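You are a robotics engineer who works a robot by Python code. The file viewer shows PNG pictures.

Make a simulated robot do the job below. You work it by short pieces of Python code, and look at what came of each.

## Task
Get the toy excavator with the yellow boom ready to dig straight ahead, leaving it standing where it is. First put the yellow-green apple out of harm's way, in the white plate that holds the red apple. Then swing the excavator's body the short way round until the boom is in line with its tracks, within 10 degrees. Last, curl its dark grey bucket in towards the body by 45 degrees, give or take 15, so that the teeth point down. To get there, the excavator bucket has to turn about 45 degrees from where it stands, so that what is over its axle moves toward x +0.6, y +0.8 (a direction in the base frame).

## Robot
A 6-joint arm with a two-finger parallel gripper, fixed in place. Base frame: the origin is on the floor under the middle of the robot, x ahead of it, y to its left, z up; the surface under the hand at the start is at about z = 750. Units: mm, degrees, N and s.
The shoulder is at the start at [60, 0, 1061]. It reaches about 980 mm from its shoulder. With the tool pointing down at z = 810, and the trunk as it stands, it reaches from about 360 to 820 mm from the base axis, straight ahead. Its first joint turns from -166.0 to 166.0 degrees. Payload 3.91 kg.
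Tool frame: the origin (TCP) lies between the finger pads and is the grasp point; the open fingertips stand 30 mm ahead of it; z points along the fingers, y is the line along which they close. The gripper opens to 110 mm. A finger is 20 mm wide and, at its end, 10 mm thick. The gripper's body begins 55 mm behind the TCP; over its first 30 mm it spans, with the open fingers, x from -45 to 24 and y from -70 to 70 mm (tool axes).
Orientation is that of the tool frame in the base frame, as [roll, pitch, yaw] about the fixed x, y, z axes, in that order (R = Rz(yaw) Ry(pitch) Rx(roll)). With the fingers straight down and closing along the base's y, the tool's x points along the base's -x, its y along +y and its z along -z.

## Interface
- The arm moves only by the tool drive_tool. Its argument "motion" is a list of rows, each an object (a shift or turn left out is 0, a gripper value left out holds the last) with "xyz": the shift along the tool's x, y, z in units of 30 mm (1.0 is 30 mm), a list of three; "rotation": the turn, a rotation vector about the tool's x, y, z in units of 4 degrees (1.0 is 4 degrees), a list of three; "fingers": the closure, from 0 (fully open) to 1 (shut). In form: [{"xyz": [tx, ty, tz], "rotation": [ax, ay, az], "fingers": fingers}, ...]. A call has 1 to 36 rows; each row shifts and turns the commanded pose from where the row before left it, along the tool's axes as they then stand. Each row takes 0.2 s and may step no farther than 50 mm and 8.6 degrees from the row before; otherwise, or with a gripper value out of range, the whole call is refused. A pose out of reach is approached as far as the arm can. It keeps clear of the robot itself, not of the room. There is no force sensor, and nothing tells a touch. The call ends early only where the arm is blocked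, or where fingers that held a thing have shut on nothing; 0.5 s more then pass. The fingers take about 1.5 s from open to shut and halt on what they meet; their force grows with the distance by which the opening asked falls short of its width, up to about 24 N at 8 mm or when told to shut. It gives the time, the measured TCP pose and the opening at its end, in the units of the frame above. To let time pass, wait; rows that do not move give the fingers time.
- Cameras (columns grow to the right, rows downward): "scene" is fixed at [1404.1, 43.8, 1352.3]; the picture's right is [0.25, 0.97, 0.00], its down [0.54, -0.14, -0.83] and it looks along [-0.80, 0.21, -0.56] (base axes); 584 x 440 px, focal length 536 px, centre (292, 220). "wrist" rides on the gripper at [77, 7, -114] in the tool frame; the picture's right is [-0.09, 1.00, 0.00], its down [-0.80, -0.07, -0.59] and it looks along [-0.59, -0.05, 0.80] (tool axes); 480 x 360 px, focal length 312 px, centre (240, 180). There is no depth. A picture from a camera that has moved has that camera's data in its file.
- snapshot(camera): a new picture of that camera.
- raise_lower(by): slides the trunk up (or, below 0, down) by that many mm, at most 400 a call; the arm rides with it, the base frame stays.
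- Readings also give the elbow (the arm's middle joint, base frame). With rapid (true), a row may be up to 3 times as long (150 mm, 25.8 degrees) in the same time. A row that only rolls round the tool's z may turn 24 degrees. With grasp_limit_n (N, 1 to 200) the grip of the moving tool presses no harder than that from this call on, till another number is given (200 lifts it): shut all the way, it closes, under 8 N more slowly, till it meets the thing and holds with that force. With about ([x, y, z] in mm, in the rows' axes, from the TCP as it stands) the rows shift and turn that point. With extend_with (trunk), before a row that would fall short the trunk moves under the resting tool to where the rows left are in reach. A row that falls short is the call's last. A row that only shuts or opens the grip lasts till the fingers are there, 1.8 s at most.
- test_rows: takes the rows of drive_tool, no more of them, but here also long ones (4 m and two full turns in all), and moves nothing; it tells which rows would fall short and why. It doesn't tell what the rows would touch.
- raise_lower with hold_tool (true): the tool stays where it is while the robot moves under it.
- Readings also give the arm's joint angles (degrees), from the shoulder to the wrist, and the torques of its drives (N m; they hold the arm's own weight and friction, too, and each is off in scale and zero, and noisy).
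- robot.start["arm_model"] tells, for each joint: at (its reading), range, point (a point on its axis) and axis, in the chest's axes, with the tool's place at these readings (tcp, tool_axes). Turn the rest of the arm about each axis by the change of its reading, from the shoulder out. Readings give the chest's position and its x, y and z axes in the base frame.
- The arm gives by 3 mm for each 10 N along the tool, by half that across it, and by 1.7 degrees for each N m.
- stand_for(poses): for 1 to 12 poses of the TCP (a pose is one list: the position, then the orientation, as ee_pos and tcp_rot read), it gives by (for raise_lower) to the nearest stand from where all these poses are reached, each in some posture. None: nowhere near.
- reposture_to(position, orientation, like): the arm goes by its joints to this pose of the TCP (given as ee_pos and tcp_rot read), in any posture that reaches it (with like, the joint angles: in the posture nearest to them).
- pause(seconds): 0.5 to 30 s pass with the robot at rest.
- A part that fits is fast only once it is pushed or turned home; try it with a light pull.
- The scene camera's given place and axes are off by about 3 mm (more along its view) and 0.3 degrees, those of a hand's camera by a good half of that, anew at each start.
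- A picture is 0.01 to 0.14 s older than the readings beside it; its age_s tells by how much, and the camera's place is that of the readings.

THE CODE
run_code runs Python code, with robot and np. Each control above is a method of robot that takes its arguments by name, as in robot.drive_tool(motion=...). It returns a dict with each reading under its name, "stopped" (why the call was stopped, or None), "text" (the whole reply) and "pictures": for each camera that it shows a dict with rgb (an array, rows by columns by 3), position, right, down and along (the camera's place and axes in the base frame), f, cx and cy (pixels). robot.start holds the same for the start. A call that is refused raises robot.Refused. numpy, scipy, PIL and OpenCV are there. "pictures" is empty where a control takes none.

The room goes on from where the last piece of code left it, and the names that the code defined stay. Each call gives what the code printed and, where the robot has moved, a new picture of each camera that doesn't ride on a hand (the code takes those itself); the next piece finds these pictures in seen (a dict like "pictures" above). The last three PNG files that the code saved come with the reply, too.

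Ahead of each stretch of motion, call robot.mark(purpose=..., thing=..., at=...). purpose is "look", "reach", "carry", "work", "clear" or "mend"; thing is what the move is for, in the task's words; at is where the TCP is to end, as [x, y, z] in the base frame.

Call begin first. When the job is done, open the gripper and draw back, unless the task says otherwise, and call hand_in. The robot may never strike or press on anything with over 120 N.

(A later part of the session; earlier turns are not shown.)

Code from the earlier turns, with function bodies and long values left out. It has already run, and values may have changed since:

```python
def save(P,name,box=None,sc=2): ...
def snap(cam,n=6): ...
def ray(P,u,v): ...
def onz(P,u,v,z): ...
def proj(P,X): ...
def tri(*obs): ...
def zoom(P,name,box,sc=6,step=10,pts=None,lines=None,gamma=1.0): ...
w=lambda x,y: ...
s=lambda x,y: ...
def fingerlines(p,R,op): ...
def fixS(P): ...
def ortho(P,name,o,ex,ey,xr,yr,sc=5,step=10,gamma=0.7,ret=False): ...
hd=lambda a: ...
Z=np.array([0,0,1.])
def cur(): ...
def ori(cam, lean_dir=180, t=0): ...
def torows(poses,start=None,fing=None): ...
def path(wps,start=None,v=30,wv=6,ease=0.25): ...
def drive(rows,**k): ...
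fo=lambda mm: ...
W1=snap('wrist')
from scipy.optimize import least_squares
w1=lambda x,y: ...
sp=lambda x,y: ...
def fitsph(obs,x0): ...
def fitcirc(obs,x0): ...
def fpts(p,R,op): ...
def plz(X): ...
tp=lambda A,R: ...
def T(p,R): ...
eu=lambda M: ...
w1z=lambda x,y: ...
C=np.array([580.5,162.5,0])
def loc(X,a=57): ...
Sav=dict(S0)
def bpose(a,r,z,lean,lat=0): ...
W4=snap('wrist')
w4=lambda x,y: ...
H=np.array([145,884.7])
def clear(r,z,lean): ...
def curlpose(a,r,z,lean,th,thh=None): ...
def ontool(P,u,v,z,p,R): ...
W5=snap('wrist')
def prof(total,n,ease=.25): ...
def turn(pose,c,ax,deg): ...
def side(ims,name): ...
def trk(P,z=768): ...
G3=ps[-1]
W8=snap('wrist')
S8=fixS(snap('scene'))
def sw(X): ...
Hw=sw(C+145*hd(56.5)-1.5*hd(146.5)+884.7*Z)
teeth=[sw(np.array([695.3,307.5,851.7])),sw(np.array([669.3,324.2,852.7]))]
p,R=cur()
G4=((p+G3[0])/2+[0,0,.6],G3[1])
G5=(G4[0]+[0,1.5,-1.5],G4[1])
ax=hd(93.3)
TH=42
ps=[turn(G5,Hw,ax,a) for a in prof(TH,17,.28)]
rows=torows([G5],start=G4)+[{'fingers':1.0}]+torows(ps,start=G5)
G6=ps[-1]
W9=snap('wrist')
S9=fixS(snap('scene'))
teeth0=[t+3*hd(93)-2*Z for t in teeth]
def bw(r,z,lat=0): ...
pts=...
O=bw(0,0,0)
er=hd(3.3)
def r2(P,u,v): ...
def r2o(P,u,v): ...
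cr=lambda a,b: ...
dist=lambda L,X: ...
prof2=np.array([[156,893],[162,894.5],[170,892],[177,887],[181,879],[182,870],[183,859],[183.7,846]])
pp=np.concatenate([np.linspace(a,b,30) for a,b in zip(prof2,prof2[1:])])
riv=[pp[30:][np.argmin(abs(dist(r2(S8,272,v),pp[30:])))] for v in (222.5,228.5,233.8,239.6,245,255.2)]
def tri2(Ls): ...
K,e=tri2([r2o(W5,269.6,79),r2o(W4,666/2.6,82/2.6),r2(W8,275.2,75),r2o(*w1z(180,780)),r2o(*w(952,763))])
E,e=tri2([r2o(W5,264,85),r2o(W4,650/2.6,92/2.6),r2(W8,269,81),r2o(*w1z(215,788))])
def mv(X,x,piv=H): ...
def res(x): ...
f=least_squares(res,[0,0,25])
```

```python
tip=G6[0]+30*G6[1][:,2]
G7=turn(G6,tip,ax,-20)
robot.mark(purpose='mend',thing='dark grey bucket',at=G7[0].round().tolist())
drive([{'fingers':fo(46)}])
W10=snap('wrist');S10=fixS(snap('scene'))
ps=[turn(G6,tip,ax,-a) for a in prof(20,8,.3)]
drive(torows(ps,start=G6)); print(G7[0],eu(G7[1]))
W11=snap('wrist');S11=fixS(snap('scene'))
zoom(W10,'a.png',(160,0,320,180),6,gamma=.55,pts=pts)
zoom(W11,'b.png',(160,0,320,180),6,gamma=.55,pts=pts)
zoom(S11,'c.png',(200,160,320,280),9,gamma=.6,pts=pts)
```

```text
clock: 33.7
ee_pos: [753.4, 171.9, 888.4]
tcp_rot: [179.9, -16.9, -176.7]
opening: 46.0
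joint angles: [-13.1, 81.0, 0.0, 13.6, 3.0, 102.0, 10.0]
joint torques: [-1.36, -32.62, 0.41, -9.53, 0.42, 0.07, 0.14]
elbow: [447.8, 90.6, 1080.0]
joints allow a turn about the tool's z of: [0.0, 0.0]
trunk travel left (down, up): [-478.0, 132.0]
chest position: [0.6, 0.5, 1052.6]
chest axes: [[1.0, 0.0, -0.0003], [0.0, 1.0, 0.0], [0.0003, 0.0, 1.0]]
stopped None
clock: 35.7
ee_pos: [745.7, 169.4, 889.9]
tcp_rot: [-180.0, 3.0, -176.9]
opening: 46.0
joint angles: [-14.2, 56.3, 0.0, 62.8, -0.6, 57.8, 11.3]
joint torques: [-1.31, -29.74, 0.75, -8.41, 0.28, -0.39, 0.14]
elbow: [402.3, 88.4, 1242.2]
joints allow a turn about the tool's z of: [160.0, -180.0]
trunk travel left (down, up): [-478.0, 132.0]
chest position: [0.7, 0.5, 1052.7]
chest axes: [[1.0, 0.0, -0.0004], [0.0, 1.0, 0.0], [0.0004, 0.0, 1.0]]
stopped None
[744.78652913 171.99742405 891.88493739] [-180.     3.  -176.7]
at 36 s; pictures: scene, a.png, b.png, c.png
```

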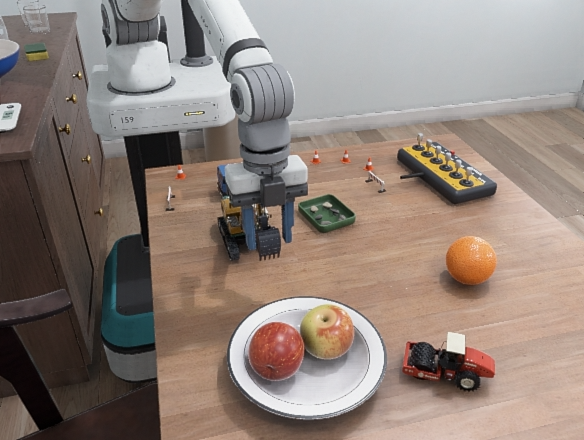

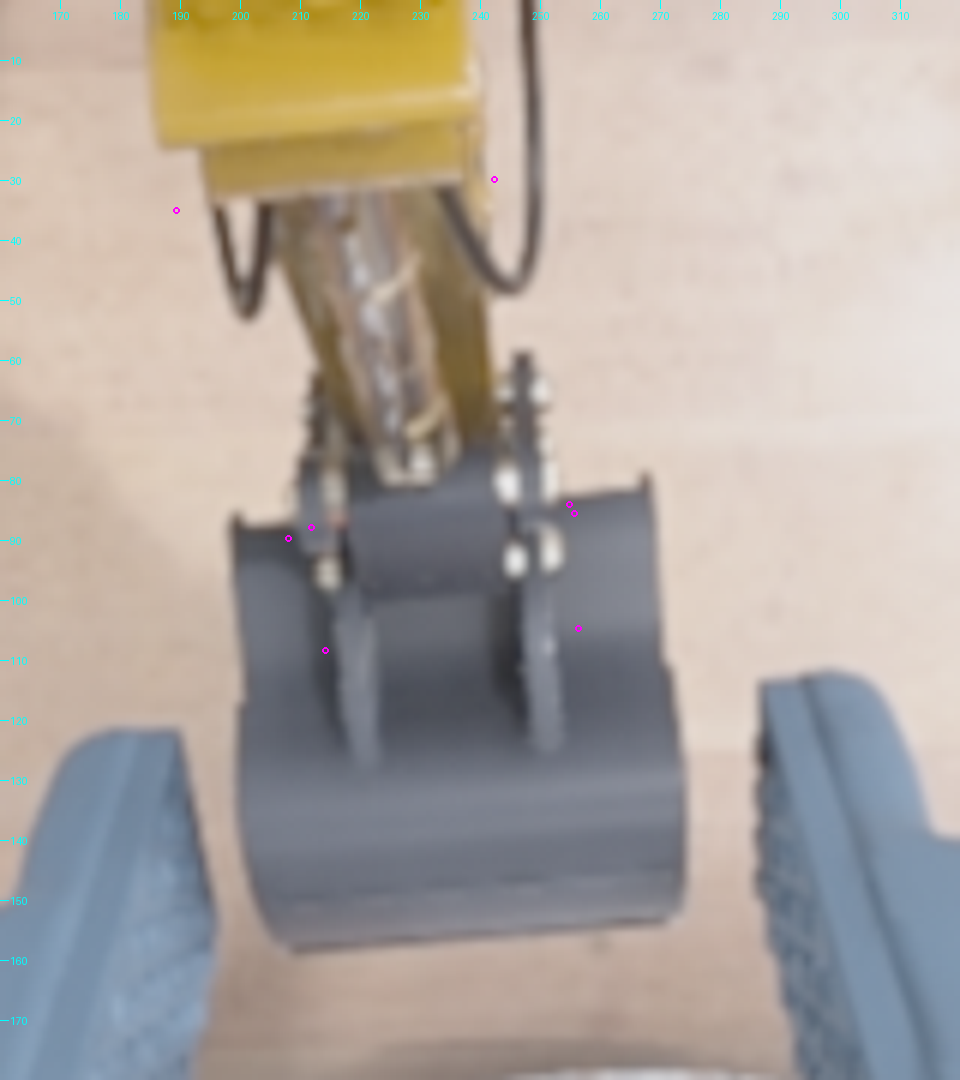

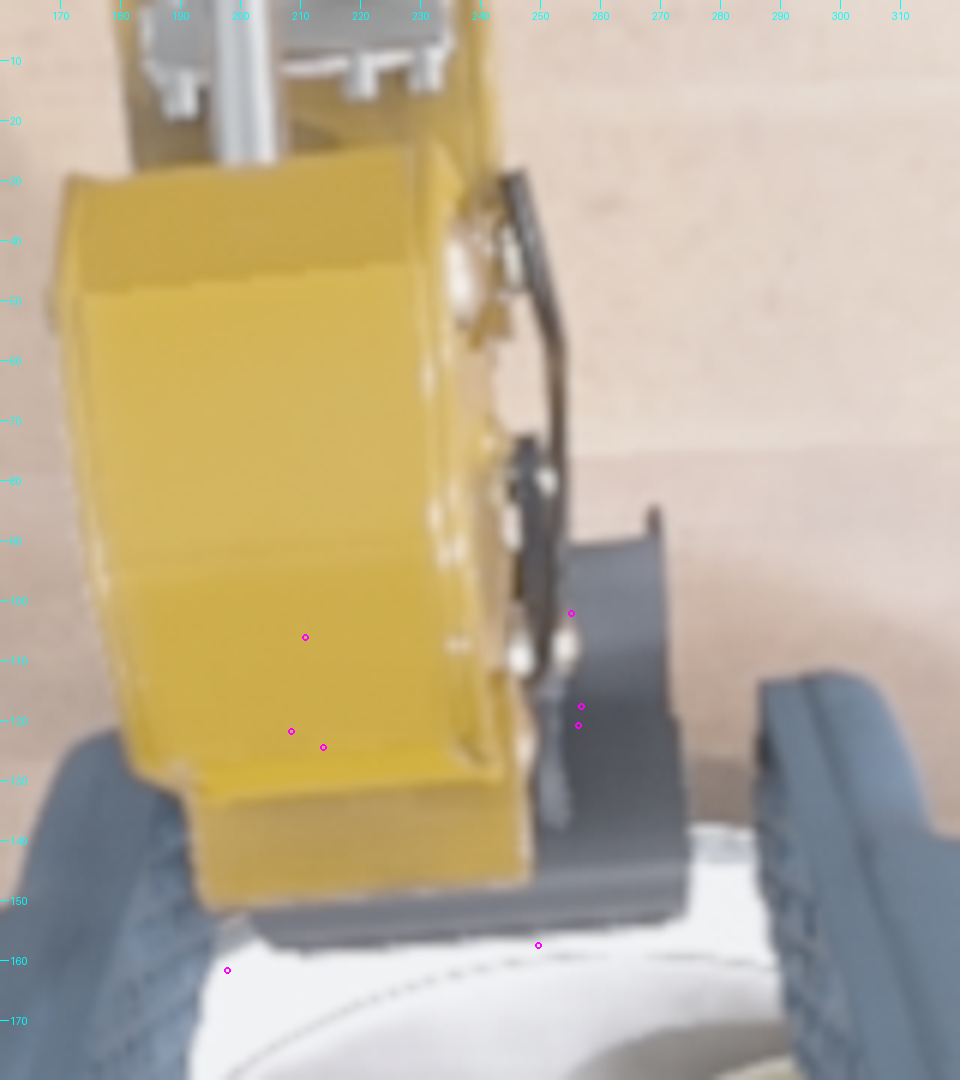

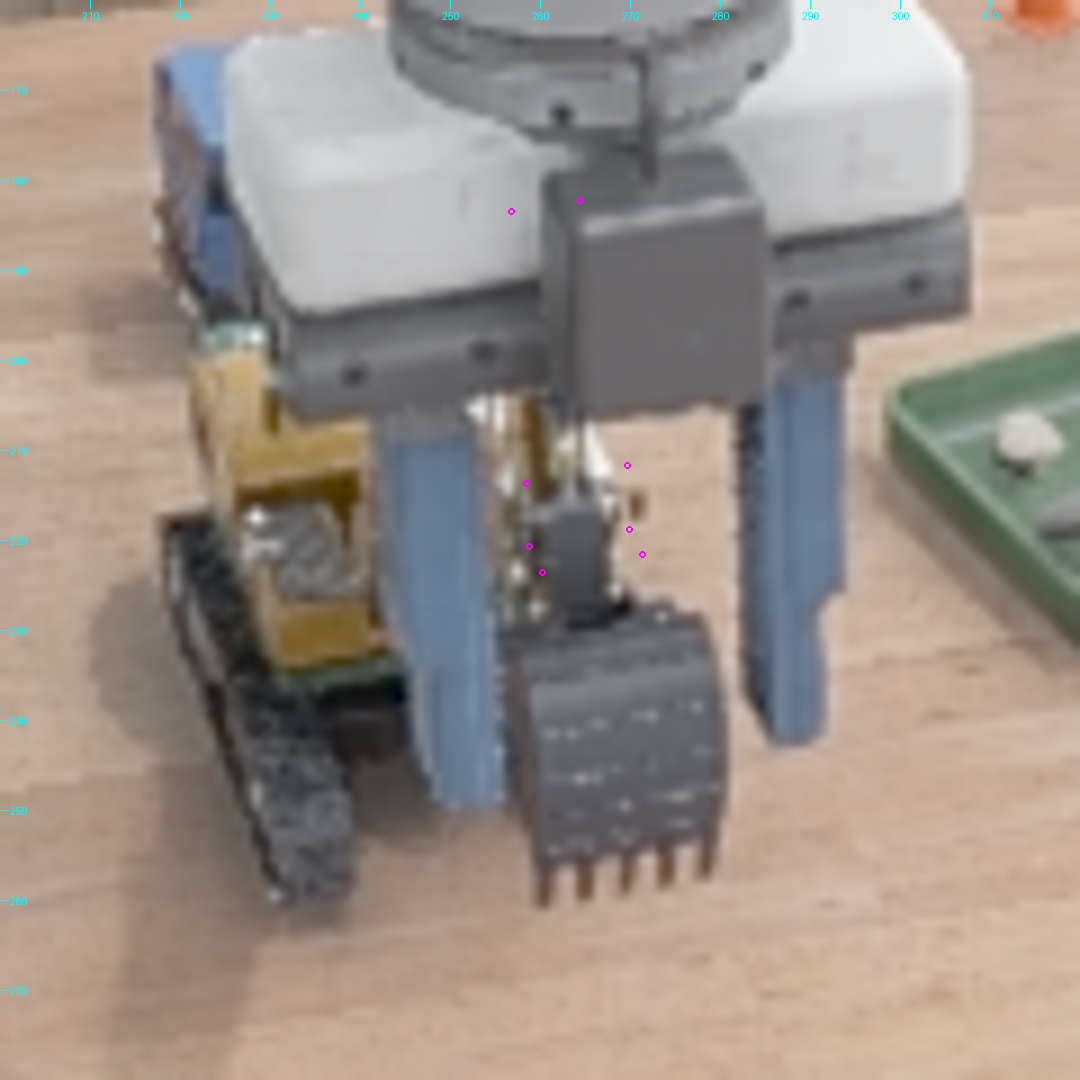

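```python
a=lambda x,y:r2(W10,160+x/6,y/6); b=lambda x,y:r2(W11,160+x/6,y/6); c_=lambda x,y:r2(S11,200+x/9,160+y/9)
now={}
for n,Ls,old in [('mount',[a(320,137),b(370,898)],[122,943]),('idler',[a(541,389),b(547,481),c_(518,572)],[136.6,884.6]),('idler2',[a(541,389),b(547,481)],[136.6,884.6]),('cyl',[a(508,484),c_(607,500)],[136.5,897.7]),
    ('link',[a(552,550),b(567,648),c_(617,590)],[145,884.7]),('K',[a(647,475),b(654,508)],K),('E',[a(610,495),b(620,541)],E),('earend',[a(545,750),b(555,828)],[156,894])]:
    x,e=tri2(Ls); now[n]=x; print(n,x.round(1),e,'was',np.round(old,1),'d',(x-old).round(1))
print('clamp then',tri2([r2(W8,100+545/4,338/4),r2o(W5,100+508/4,365/4),r2o(*w1z(545,775))]))
def res(x):
    r=[dist(r2(S11,270,v),mv(q,x)) for v,q in zip((234,240,245,249.4,252.7,259.3),riv)]
    r+=[dist(L,mv(K,x)) for L in (a(647,475),b(654,508))]+[dist(L,mv(E,x)) for L in (a(610,495),b(620,541))]
    r+=[dist(L,mv(pp,x)).max() for L in (a(480,941),b(480,938))]
    return r
f=least_squares(res,[0,0,25]); print(f.x,f.fun.round(1))
zoom(S11,'a.png',(240,195,300,265),15,gamma=.7)
zoom(S8,'b.png',(240,175,300,245),15,gamma=.7)
```

```text
mount [119.9 942. ] [0. 0.] was [122 943] d [-2.1 -1. ]
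idler [129.9 875.7] [ 1.1 -0.9 -0.4] was [136.6 884.6] d [-6.7 -8.9]
idler2 [128.9 880.7] [0. 0.] was [136.6 884.6] d [-7.7 -3.9]
cyl [134.7 890.1] [ 0. -0.] was [136.5 897.7] d [-1.8 -7.6]
link [141.6 876.6] [ 1.5 -1.3 -0.6] was [145.  884.7] d [-3.4 -8.1]
K [135.6 870.8] [-0.  0.] was [142.1 877.2] d [-6.5 -6.4]
E [136.7 873.5] [0. 0.] was [140.5 881.8] d [-3.8 -8.3]
earend [153.4 884.3] [-0.  0.] was [156 894] d [-2.6 -9.7]
clamp then (array([ 92.22457466, 930.96604819]), array([ 0.1, -0.1,  0. ]))
[ -2.31701994 -10.5978573   23.19137571] [-1.7 -0.5 -0.   0.3  0.4  0.2  1.4  0.4  0.7  0.6  0.1 -2.8]
at 36 s; pictures: a.png, b.png
```

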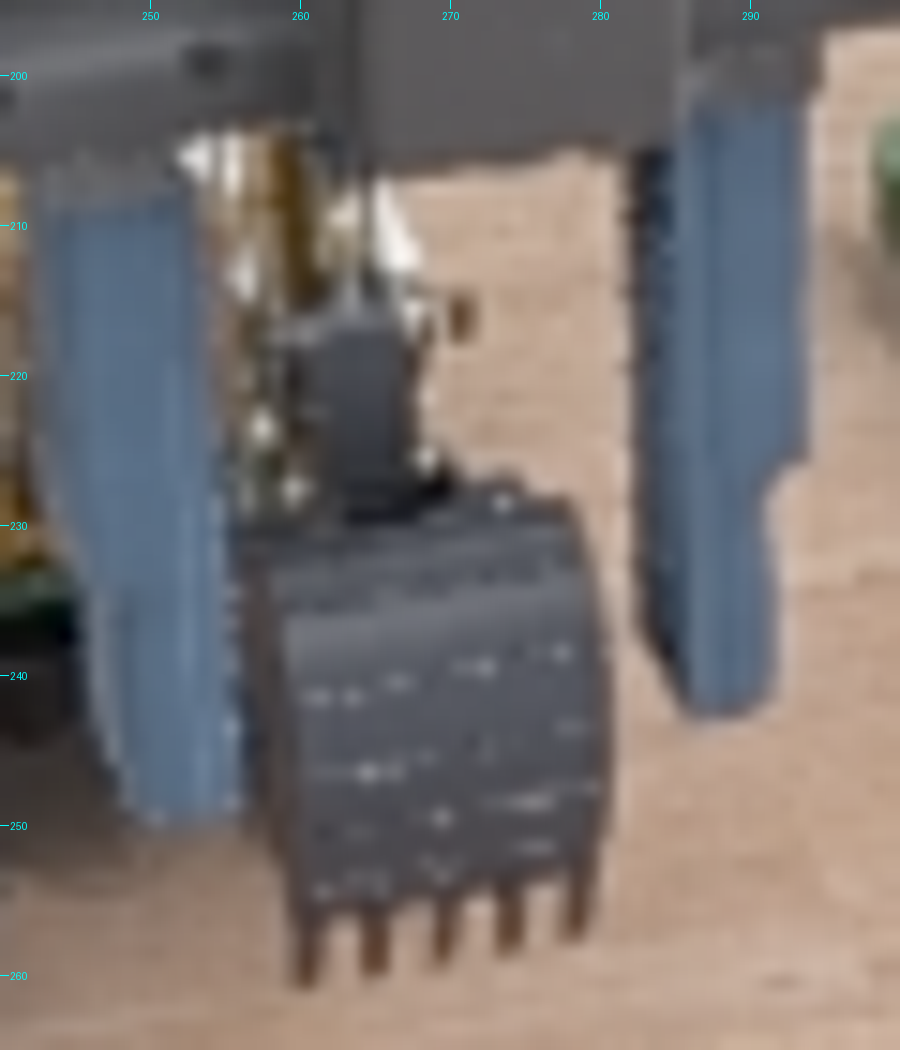

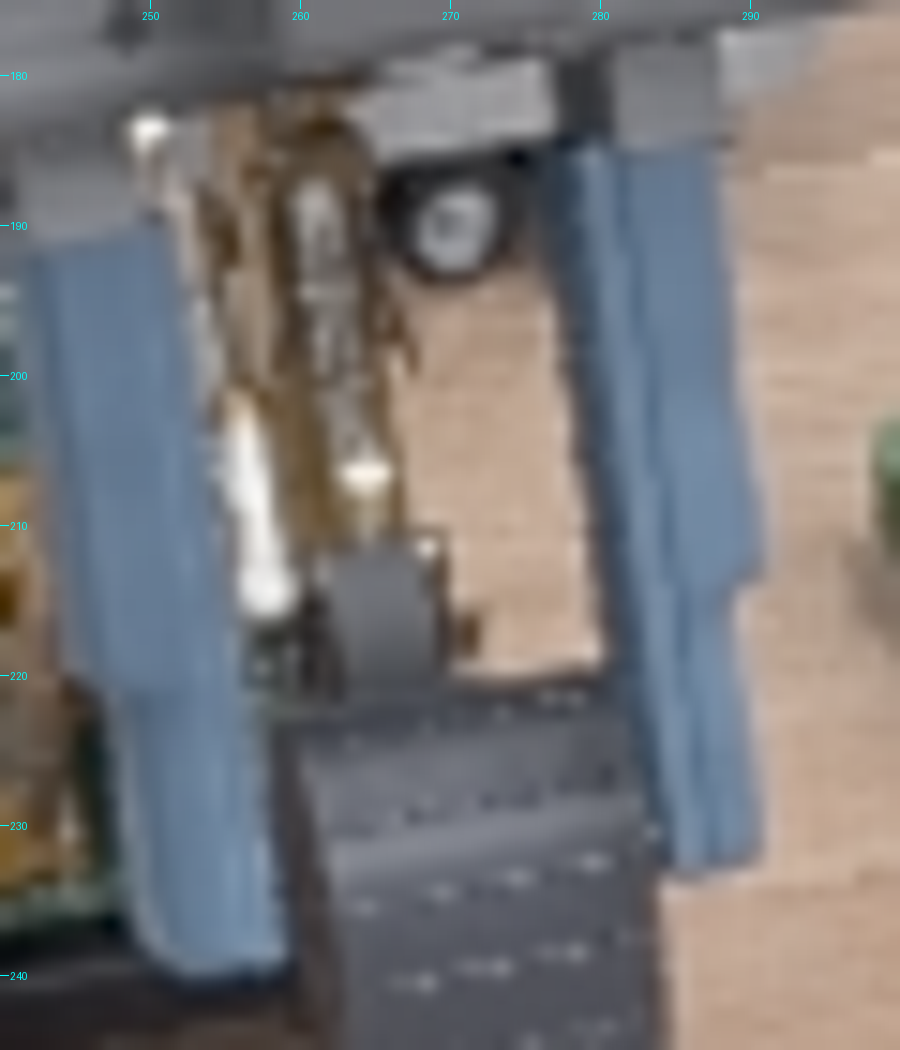

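```python
def mv2(X,x): return mv(X,np.array([x[3],0,x[2]]),piv=x[:2])
def res(x):
    r=[dist(r2(S11,270,v),mv2(q,x))*1.5 for v,q in zip((234.3,240,245,249.4,252.7,259.3),riv)]
    r+=[1.5*(dist(r2(S11,277,228.2),mv2(pp,x)).min()-dist(r2(S8,279,219.3),pp).min())]
    obs=[(K,[a(647,475),b(654,508)]),(E,[a(610,495),b(620,541)]),([136.6,884.6],[a(541,389),b(547,481)]),([136.5,897.7],[a(508,484)]),([145,884.7],[a(552,550),b(567,648)])]
    for X,Ls in obs: r+=[dist(L,mv2(X,x))-x[4+i] for i,L in enumerate(Ls)]
    r+=[dist(L,mv2(pp,x)).max()-x[4+i] for i,L in enumerate((a(480,941),b(480,938)))]
    r+=[dist(L,[122+x[3],943])-x[4+i] for i,L in enumerate((a(320,137),b(370,898)))]
    r+=[dist(r2(S11,267.6,215.7),mv2([136.5,897.7],x))-dist(r2(S8,268.5,211.4),[136.5,897.7]),dist(r2(S11,268.5,225.5),mv2(H,x)),x[3]+2.5,x[4],x[5]]
    return r
f=least_squares(res,[119,888,23,-2.5,0,0]); print(f.x.round(1),f.fun.round(1),np.sqrt(np.diag(np.linalg.inv(f.jac.T@f.jac))).round(1))
fit=f.x
Hw2=O+er*(fit[0]+fit[3])+Z*fit[1]
G8=((cur()[0]*2+G7[0])/3,G7[1])
ps=[turn(G8,Hw2,ax,t) for t in prof(45-fit[2],10,.28)]
rows=[{'fingers':1.0}]+torows(ps,start=G8); e=ps[-1]
print(robot.test_rows(motion=rows)['text'],e[0],eu(e[1]),np.linalg.norm(e[0]-205*e[1][:,2]-[61.1,0.5,1052.6]))
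```

```text
[ 1.146e+02  8.820e+02  2.170e+01 -2.100e+00  1.300e+00 -6.000e-01] [-3.8 -1.4 -0.6  0.1  0.6  0.9 -0.6 -0.7 -0.1 -1.5 -0.1  3.8  3.6  2.7
  0.2 -2.1 -1.8 -3.  -1.4  1.2  2.5  2.3  0.4  1.3 -0.6] [2.7 1.7 1.2 0.7 0.6 0.7]
every row is in reach [744.65814346 170.22329175 869.86613631] [-180.   -20.3 -176.7] 774.4006653284913
at 36 s; pictures: scene
```

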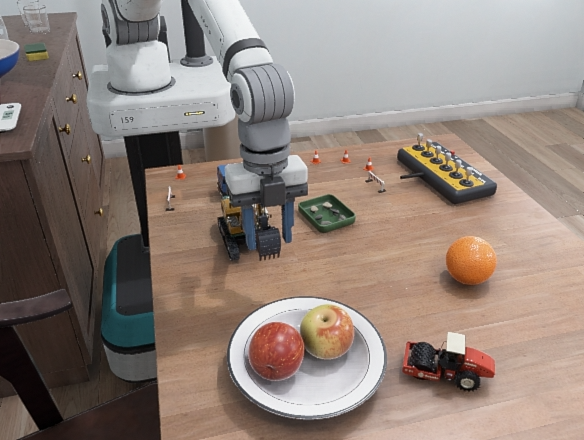

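```python
Hw2=O+er*114.5+Z*882.5
ps=[turn(G8,Hw2,ax,t) for t in prof(22.5,11,.28)]; G9=ps[-1]
rows=[{'fingers':1.0}]+torows(ps,start=G8)
robot.mark(purpose='work',thing='dark grey bucket',at=G9[0].round().tolist())
drive(rows,grasp_limit_n=5); print(G9[0],eu(G9[1]))
W12=snap('wrist');S12=fixS(snap('scene'))
def bk(th,c=(116.6,882.5),s=-2.1,lat=0): return [O+er*q[0]+Z*q[1]+ax*lat for q in mv2(np.vstack([K,E,prof2]),np.array([*c,th,s]))]
L=[bk(45,lat=-17.5),bk(45,lat=15.5)]
zoom(W12,'a.png',(160,0,320,180),6,gamma=.55,lines=L)
zoom(S12,'c.png',(200,170,320,290),9,gamma=.6,lines=L)
```

```text
clock: 40.0
ee_pos: [744.6, 172.0, 870.4]
tcp_rot: [179.8, -19.6, -176.6]
opening: 32.8
joint angles: [-13.1, 82.0, 0.0, 14.8, 3.5, 102.5, 9.9]
joint torques: [-2.41, -35.35, 0.69, -9.43, 0.61, -0.11, 0.21]
elbow: [450.4, 91.2, 1072.0]
joints allow a turn about the tool's z of: [160.0, -180.0]
trunk travel left (down, up): [-478.0, 132.0]
chest position: [0.9, 0.4, 1052.6]
chest axes: [[1.0, 0.0, -0.0006], [0.0, 1.0, 0.0], [0.0006, 0.0, 1.0]]
stopped None
[744.78659781 170.23069838 871.3720629 ] [-180.   -19.5 -176.7]
at 40 s; pictures: scene, a.png, c.png
```

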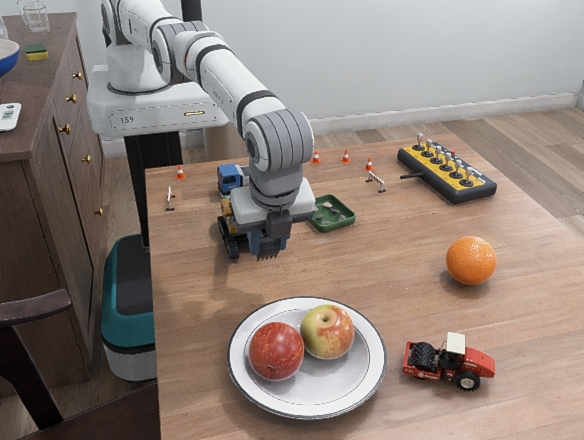

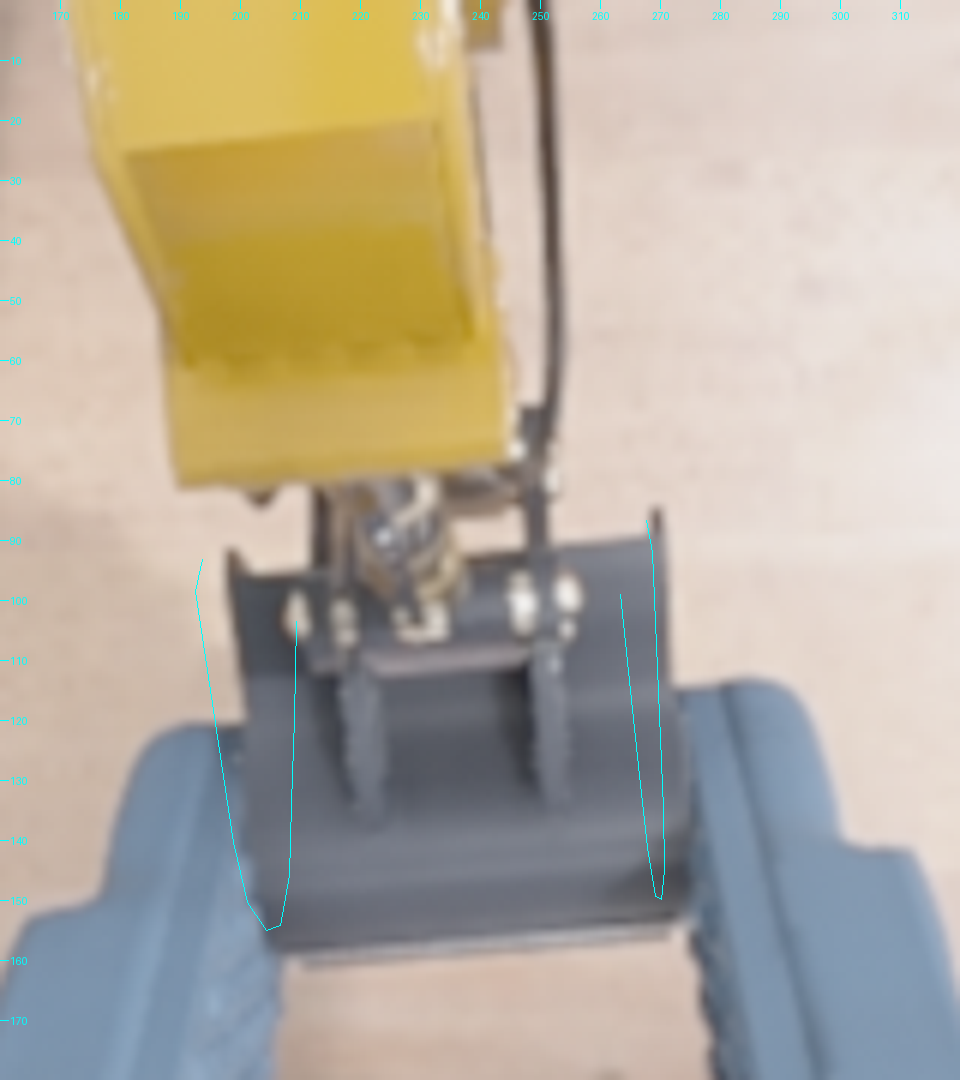

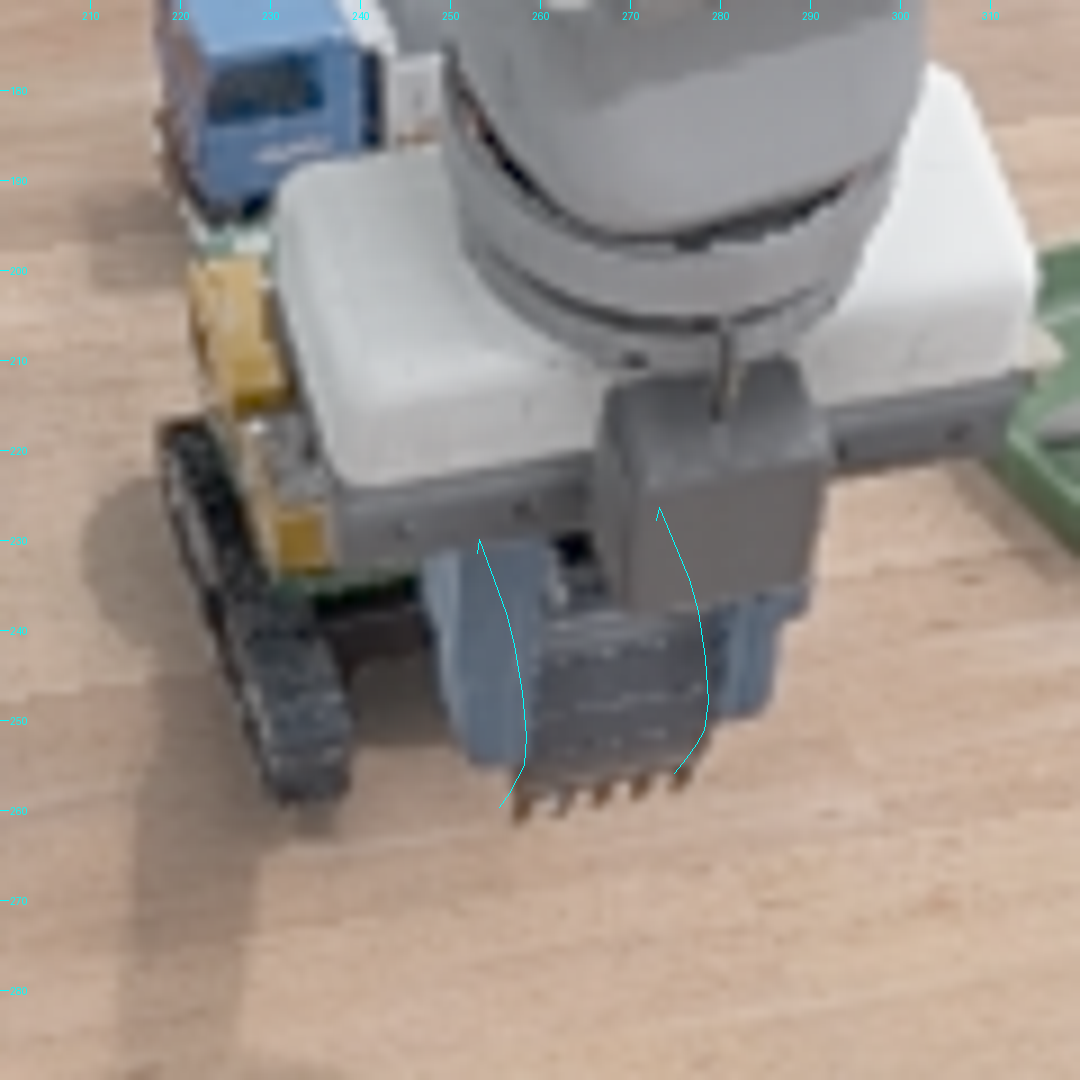

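```python
d_=lambda x,y:r2(W12,160+x/6,y/6); e_=lambda x,y:r2(S12,200+x/9,170+y/9)
def res(x):
    return [dist(e_(600,807),mv(riv[-1],x)),dist(d_(657,510),mv(K,x)),dist(d_(610,540),mv(E,x)),dist(d_(480,953),mv(pp,x)).max(),dist(d_(552,810),mv([156,894],x))]
f=least_squares(res,[-8,-20,42]); print(f.x.round(1),f.fun.round(1)); print('mount',dist(d_(350,470),[119.9,942]))
zoom(S12,'a.png',(240,215,300,275),16,gamma=.7)
p,R=G9
out=[(p+[1,0,22],turn(G9,p,ax,-4)[1]),(p+[8,0,75],turn(G9,p,ax,-13)[1]),(p+[5,0,165],ori(183.3))]
ps=path(out,start=G9,v=26,wv=4,ease=.3); print(len(ps),robot.test_rows(motion=torows(ps,start=G9))['text'])
```

```text
[-10.3 -20.1  33.1] [ 0.1  0.1 -0.5 -0.1  0.4]
mount -5.757594283215367
10 every row is in reach
at 40 s; pictures: scene, a.png
```

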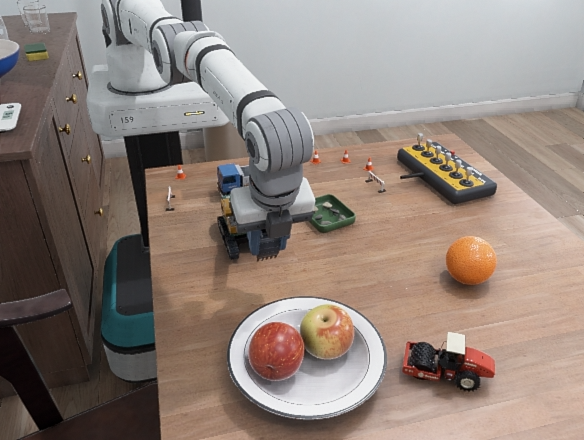

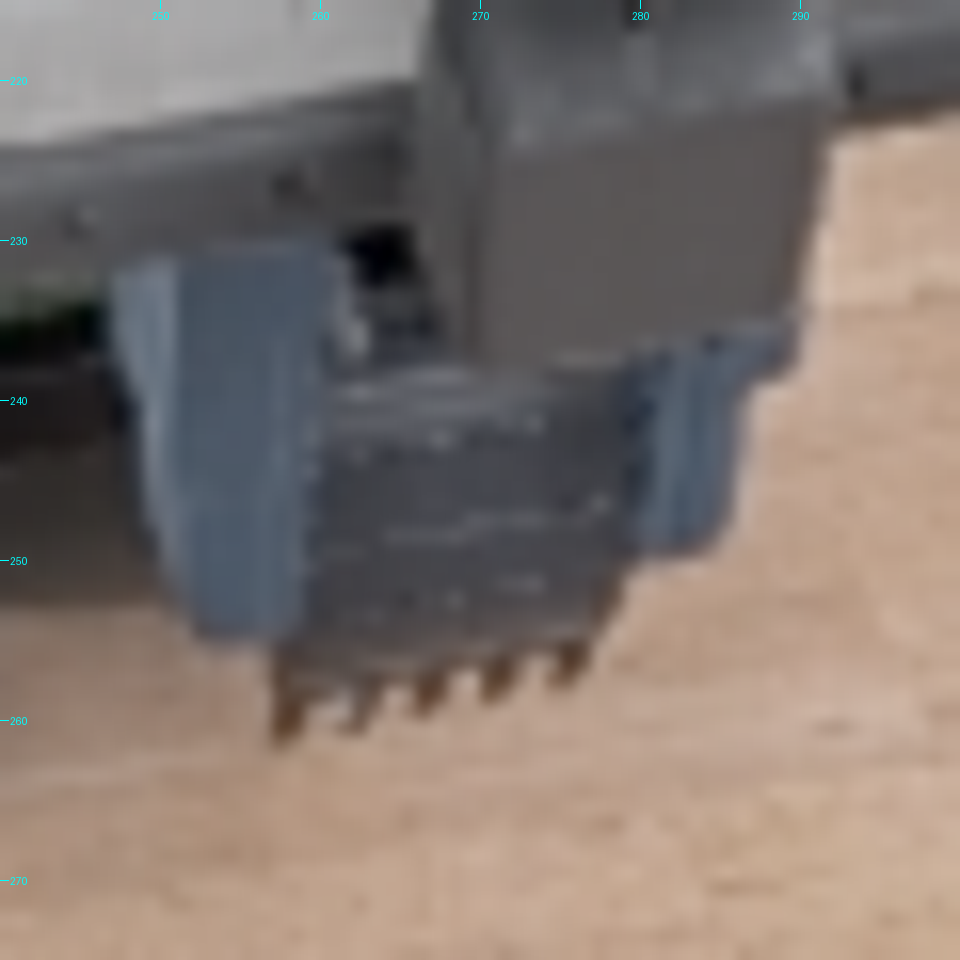

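```python
p,R=G9
V=(np.array([712,88,988.]),ori(273,273,25))
out=[(p+[1,0,22],turn(G9,p,ax,-4)[1]),(p+[8,0,75],turn(G9,p,ax,-13)[1]),([752,150,998],ori(205,273,6)),V]
ps=path(out,start=G9,v=26,wv=7,ease=.2)
f=[fo(50)]*6+list(np.linspace(fo(50),0,6))+[0]*30
rows=[{'fingers':fo(50)}]+torows(ps,start=G9,fing=f)
print(len(rows),robot.test_rows(motion=rows)['text'])
robot.mark(purpose='clear',thing='dark grey bucket',at=V[0].tolist())
drive(rows)
W13=snap('wrist');S13=fixS(snap('scene'))
zoom(W13,'a.png',(0,0,480,250),2.6,step=20,gamma=.7)
ortho(W13,'b.png',O-8*ax,er,Z,(-10,210),(780,965),sc=5,gamma=.6)
zoom(S13,'c.png',(200,160,320,280),9,gamma=.6)
```

```text
22 every row is in reach
clock: 45.2
ee_pos: [712.8, 88.6, 988.1]
tcp_rot: [179.8, 25.1, -87.1]
opening: 109.7
joint angles: [-0.1, 45.0, 0.0, 72.0, 27.3, 67.1, -104.5]
joint torques: [-1.34, -26.37, 0.76, -9.6, 0.7, -0.1, 0.17]
elbow: [370.7, -0.6, 1307.9]
joints allow a turn about the tool's z of: [270.0, -60.0]
trunk travel left (down, up): [-478.0, 132.0]
chest position: [0.7, 0.4, 1052.7]
chest axes: [[1.0, 0.0, -0.0004], [0.0, 1.0, 0.0], [0.0004, 0.0, 1.0]]
stopped None
at 45 s; pictures: scene, a.png, b.png, c.png
```

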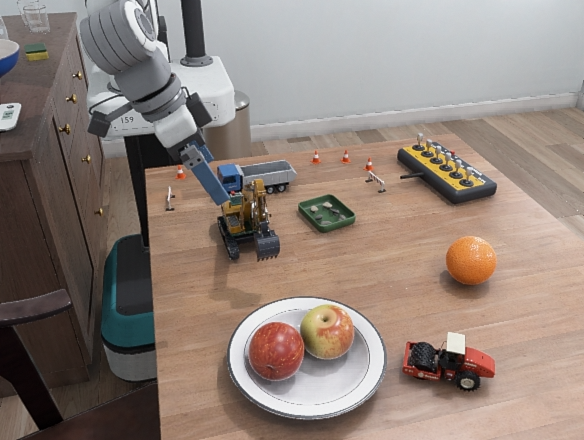

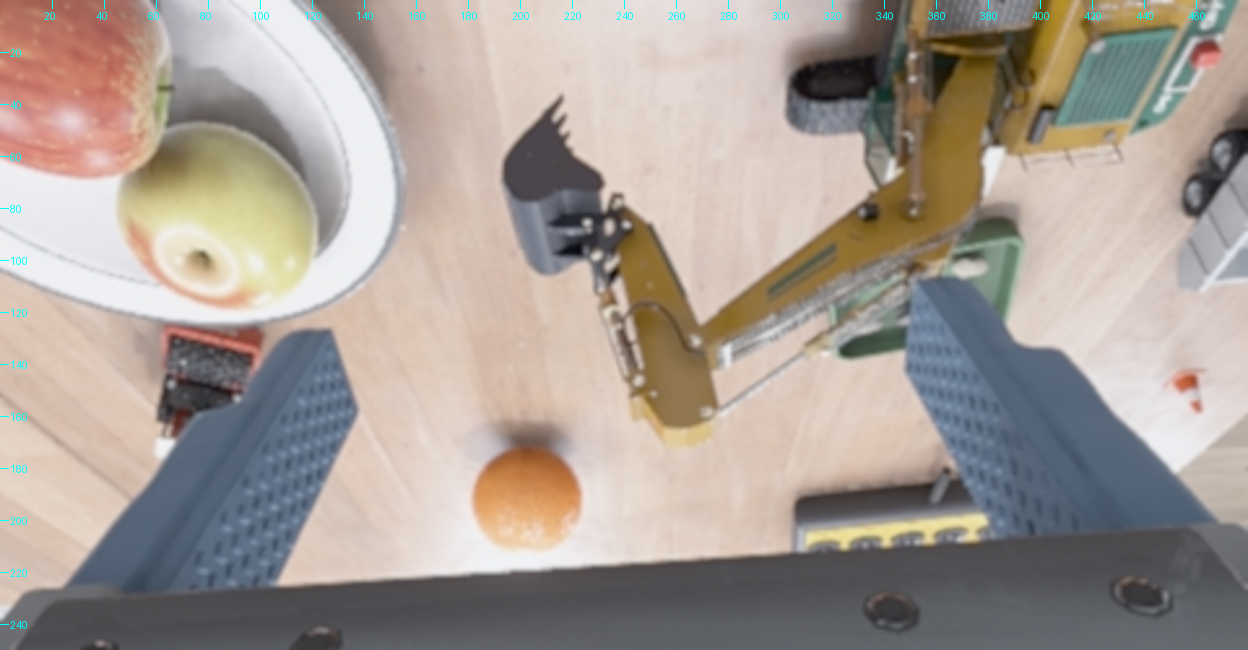

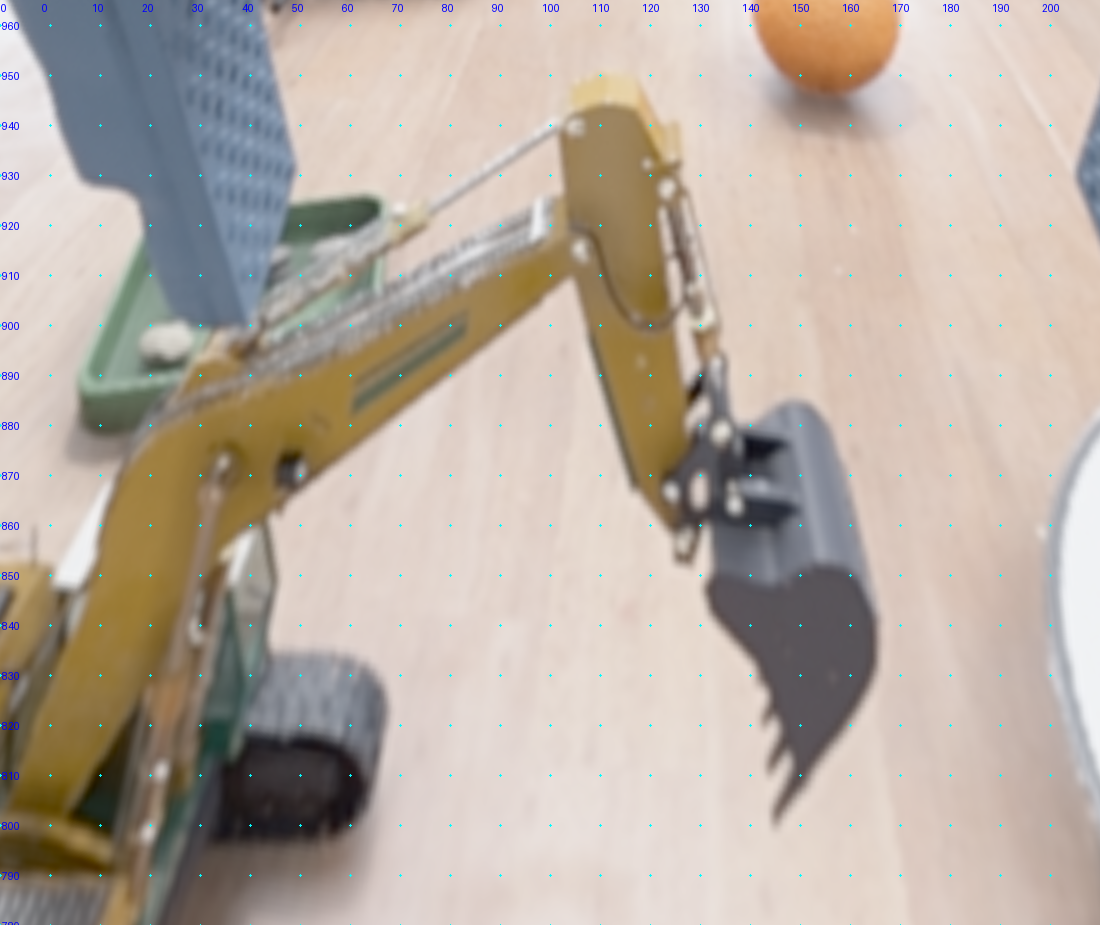

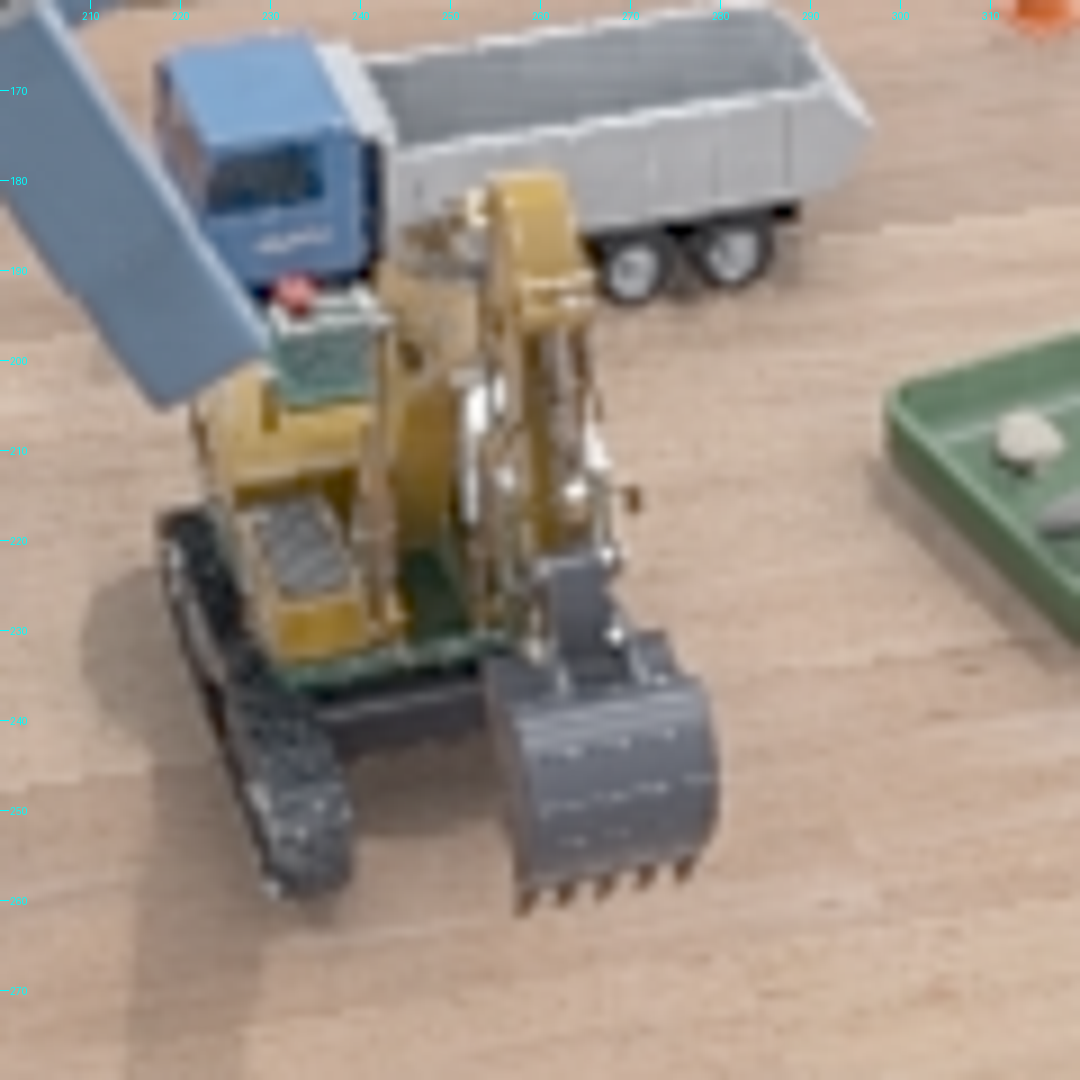

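```python
def lo(X): d=np.array(X)-O; return np.array([d@er,d@ax,d[2]]).round(1)
def wq(r,z,lat=-8): return (W13,*proj(W13,O+er*r+ax*lat+Z*z))
sq=lambda x,y:(S13,200+x/9,160+y/9)
for n,o in dict(tooth=(wq(145,800),sq(520,917)),link=(wq(136.9,864.3),sq(533,650)),K=(wq(131.5,847.5),sq(487,655)),mount=(wq(126,933),sq(525,280)),switch=((W13,1206/2.6,55/2.6),sq(296,290))).items():
    X,e=tri(*o); print(n,X,e,lo(X))
ortho(W13,'a.png',O-9*ax,er,Z,(80,180),(790,955),sc=7,gamma=.6)
ortho(W13,'b.png',O-17.5*ax,er,Z,(110,180),(795,885),sc=10,gamma=.6)
ortho(Sav,'c.png',C-10*hd(146.5),hd(56.5),Z,(-10,210),(780,965),sc=5,gamma=.55)
```

```text
tooth [727.1 155.3 810.2] [0.1, 0.1] [143.9 -15.7 810.2]
link [719.9 161.7 863.9] [0.9, 0.9] [137.1  -8.9 863.9]
K [713.8 153.4 858.4] [0.8, 0.8] [130.5 -16.8 858.4]
mount [708.7 164.6 931.5] [0.2, 0.2] [126.1  -5.3 931.5]
switch [509.3 149.2 815.8] [0.3, 0.3] [-73.9  -9.2 815.8]
at 45 s; pictures: a.png, b.png, c.png
```

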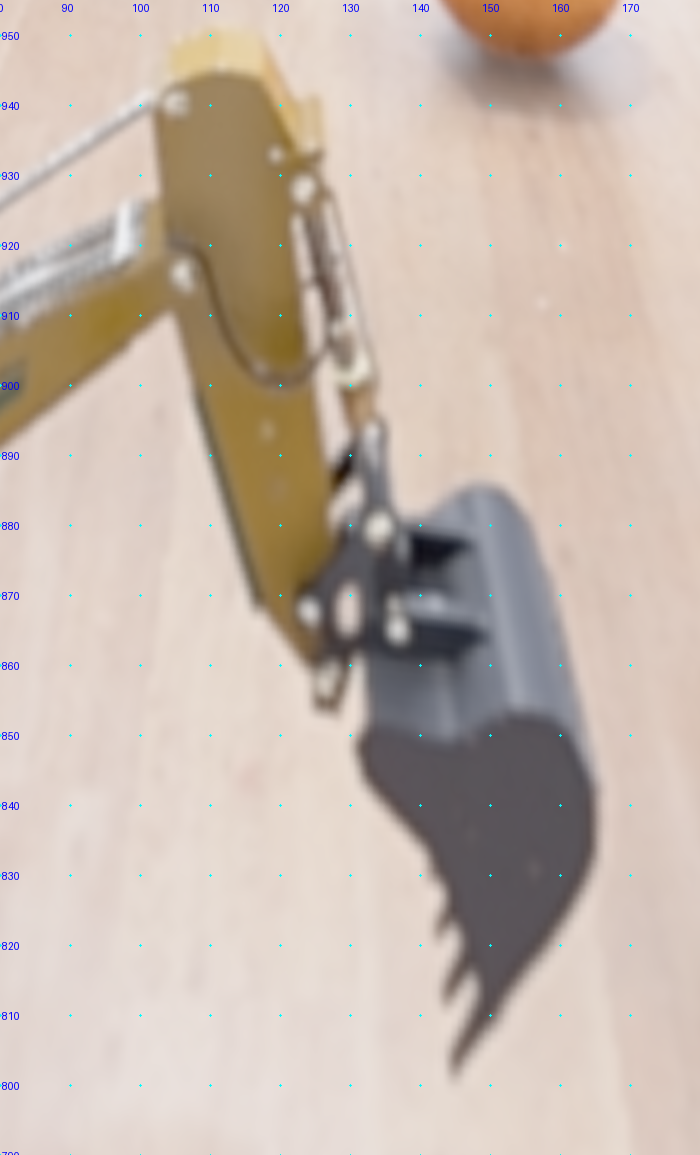

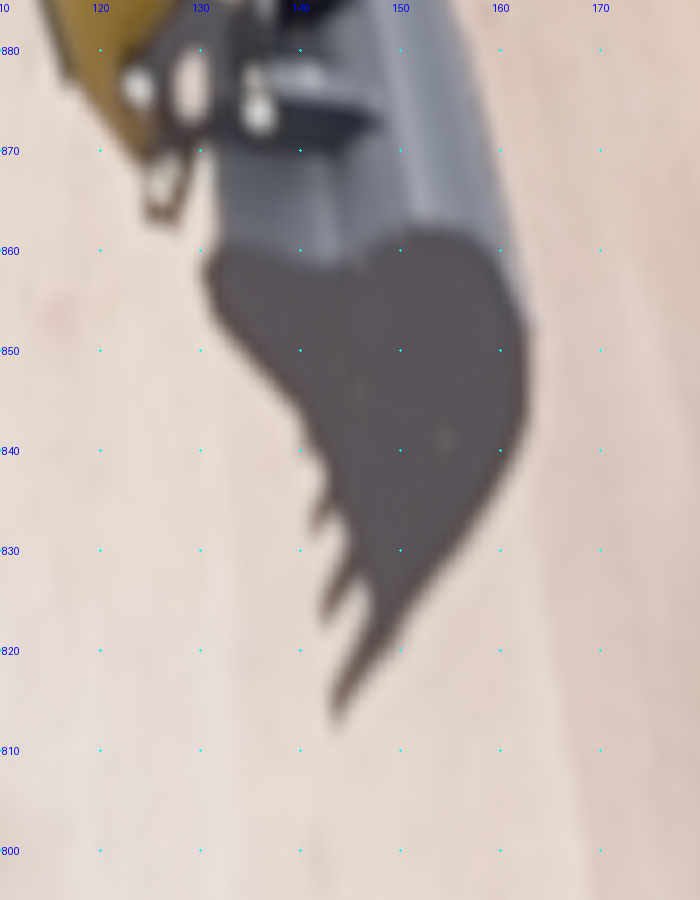

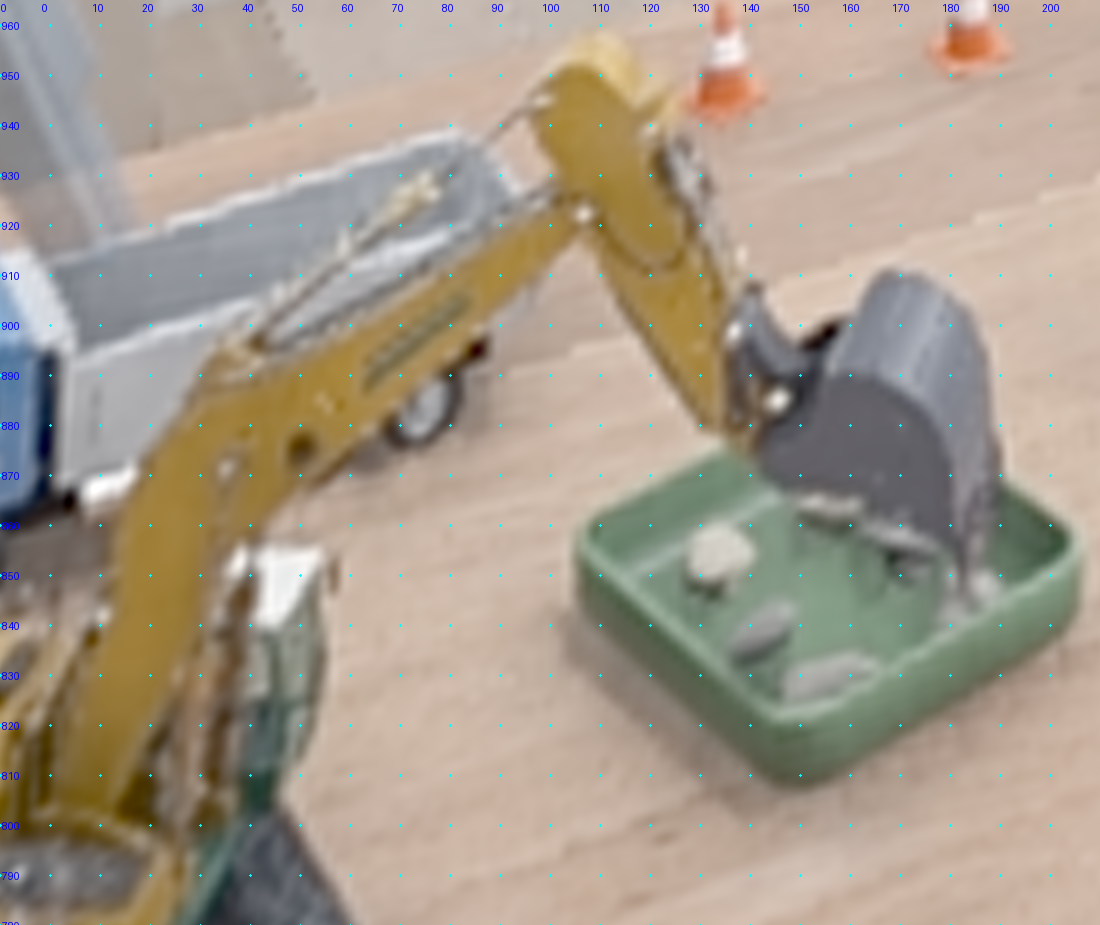

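```python
pa=lambda L:np.array([[80+x/7,955-y/7] for x,y in L]); pb=lambda L:np.array([[110+x/10,885-y/10-.8] for x,y in L])
stick=pa([(315,668),(262,598),(197,395),(175,310),(160,200),(153,108),(178,78),(230,72),(262,78),(295,150),(300,300),(328,530)])
spins=pa([(183,273),(176,103),(303,188),(308,610),(327,683)])
buck=pb([(222,245),(205,270),(213,315),(300,405),(330,480),(350,540),(372,600),(333,728),(410,600),(470,528),(525,425),(530,335),(505,268),(475,233),(415,225),(365,262),(325,266),(222,245)])
lpin=pa([(397,629)])[0]; Sp=spins[0]; Hn=spins[4]
def rot2(X,c,deg):
    t=np.radians(deg); M=np.array([[np.cos(t),-np.sin(t)],[np.sin(t),np.cos(t)]]); return (np.asarray(X)-c)@M.T+c
def back(phi,th,S_old=np.array([106.2,921.8])):
    f=lambda X:rot2(X,Sp,phi)-Sp+S_old
    return f(stick),f(spins),f(rot2(buck,Hn,th)),f(rot2(lpin,Hn,th))
w3=lambda X,lat:[C+q[0]*hd(56.5)+lat*hd(146.5)+q[1]*Z for q in np.atleast_2d(X)]
for nm,(phi,th) in zip('ab',[(17.5,22),(15.5,26)]):
    s_,p_,b_,l_=back(phi,th); print(phi,th,p_.round(1).tolist(),l_.round(1),b_[1].round(1),b_[7].round(1))
    zoom(Sav,nm+'.png',(288,148,352,222),14,gamma=.55,pts=w3(p_,-9)+w3(l_,-9),lines=[w3(s_,-8),w3(b_,-17.5)])
zoom(W1,'c.png',(370,80,480,155),10,gamma=.6,pts=w3(p_,-9)+w3(l_,-9),lines=[w3(s_,-8),w3(b_,-17.5)])
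```

```text
17.5 22 [[106.2, 921.8], [97.9, 944.7], [118.9, 938.5], [137.7, 881.3], [143.4, 872.1]] [146.2 884.4] [146.5 874.4] [185.5 847.2]
15.5 26 [[106.2, 921.8], [98.7, 944.9], [119.5, 938.1], [136.3, 880.2], [141.7, 870.9]] [144.1 883.3] [144.7 873.2] [184.6 847.4]
at 45 s; pictures: a.png, b.png, c.png
```

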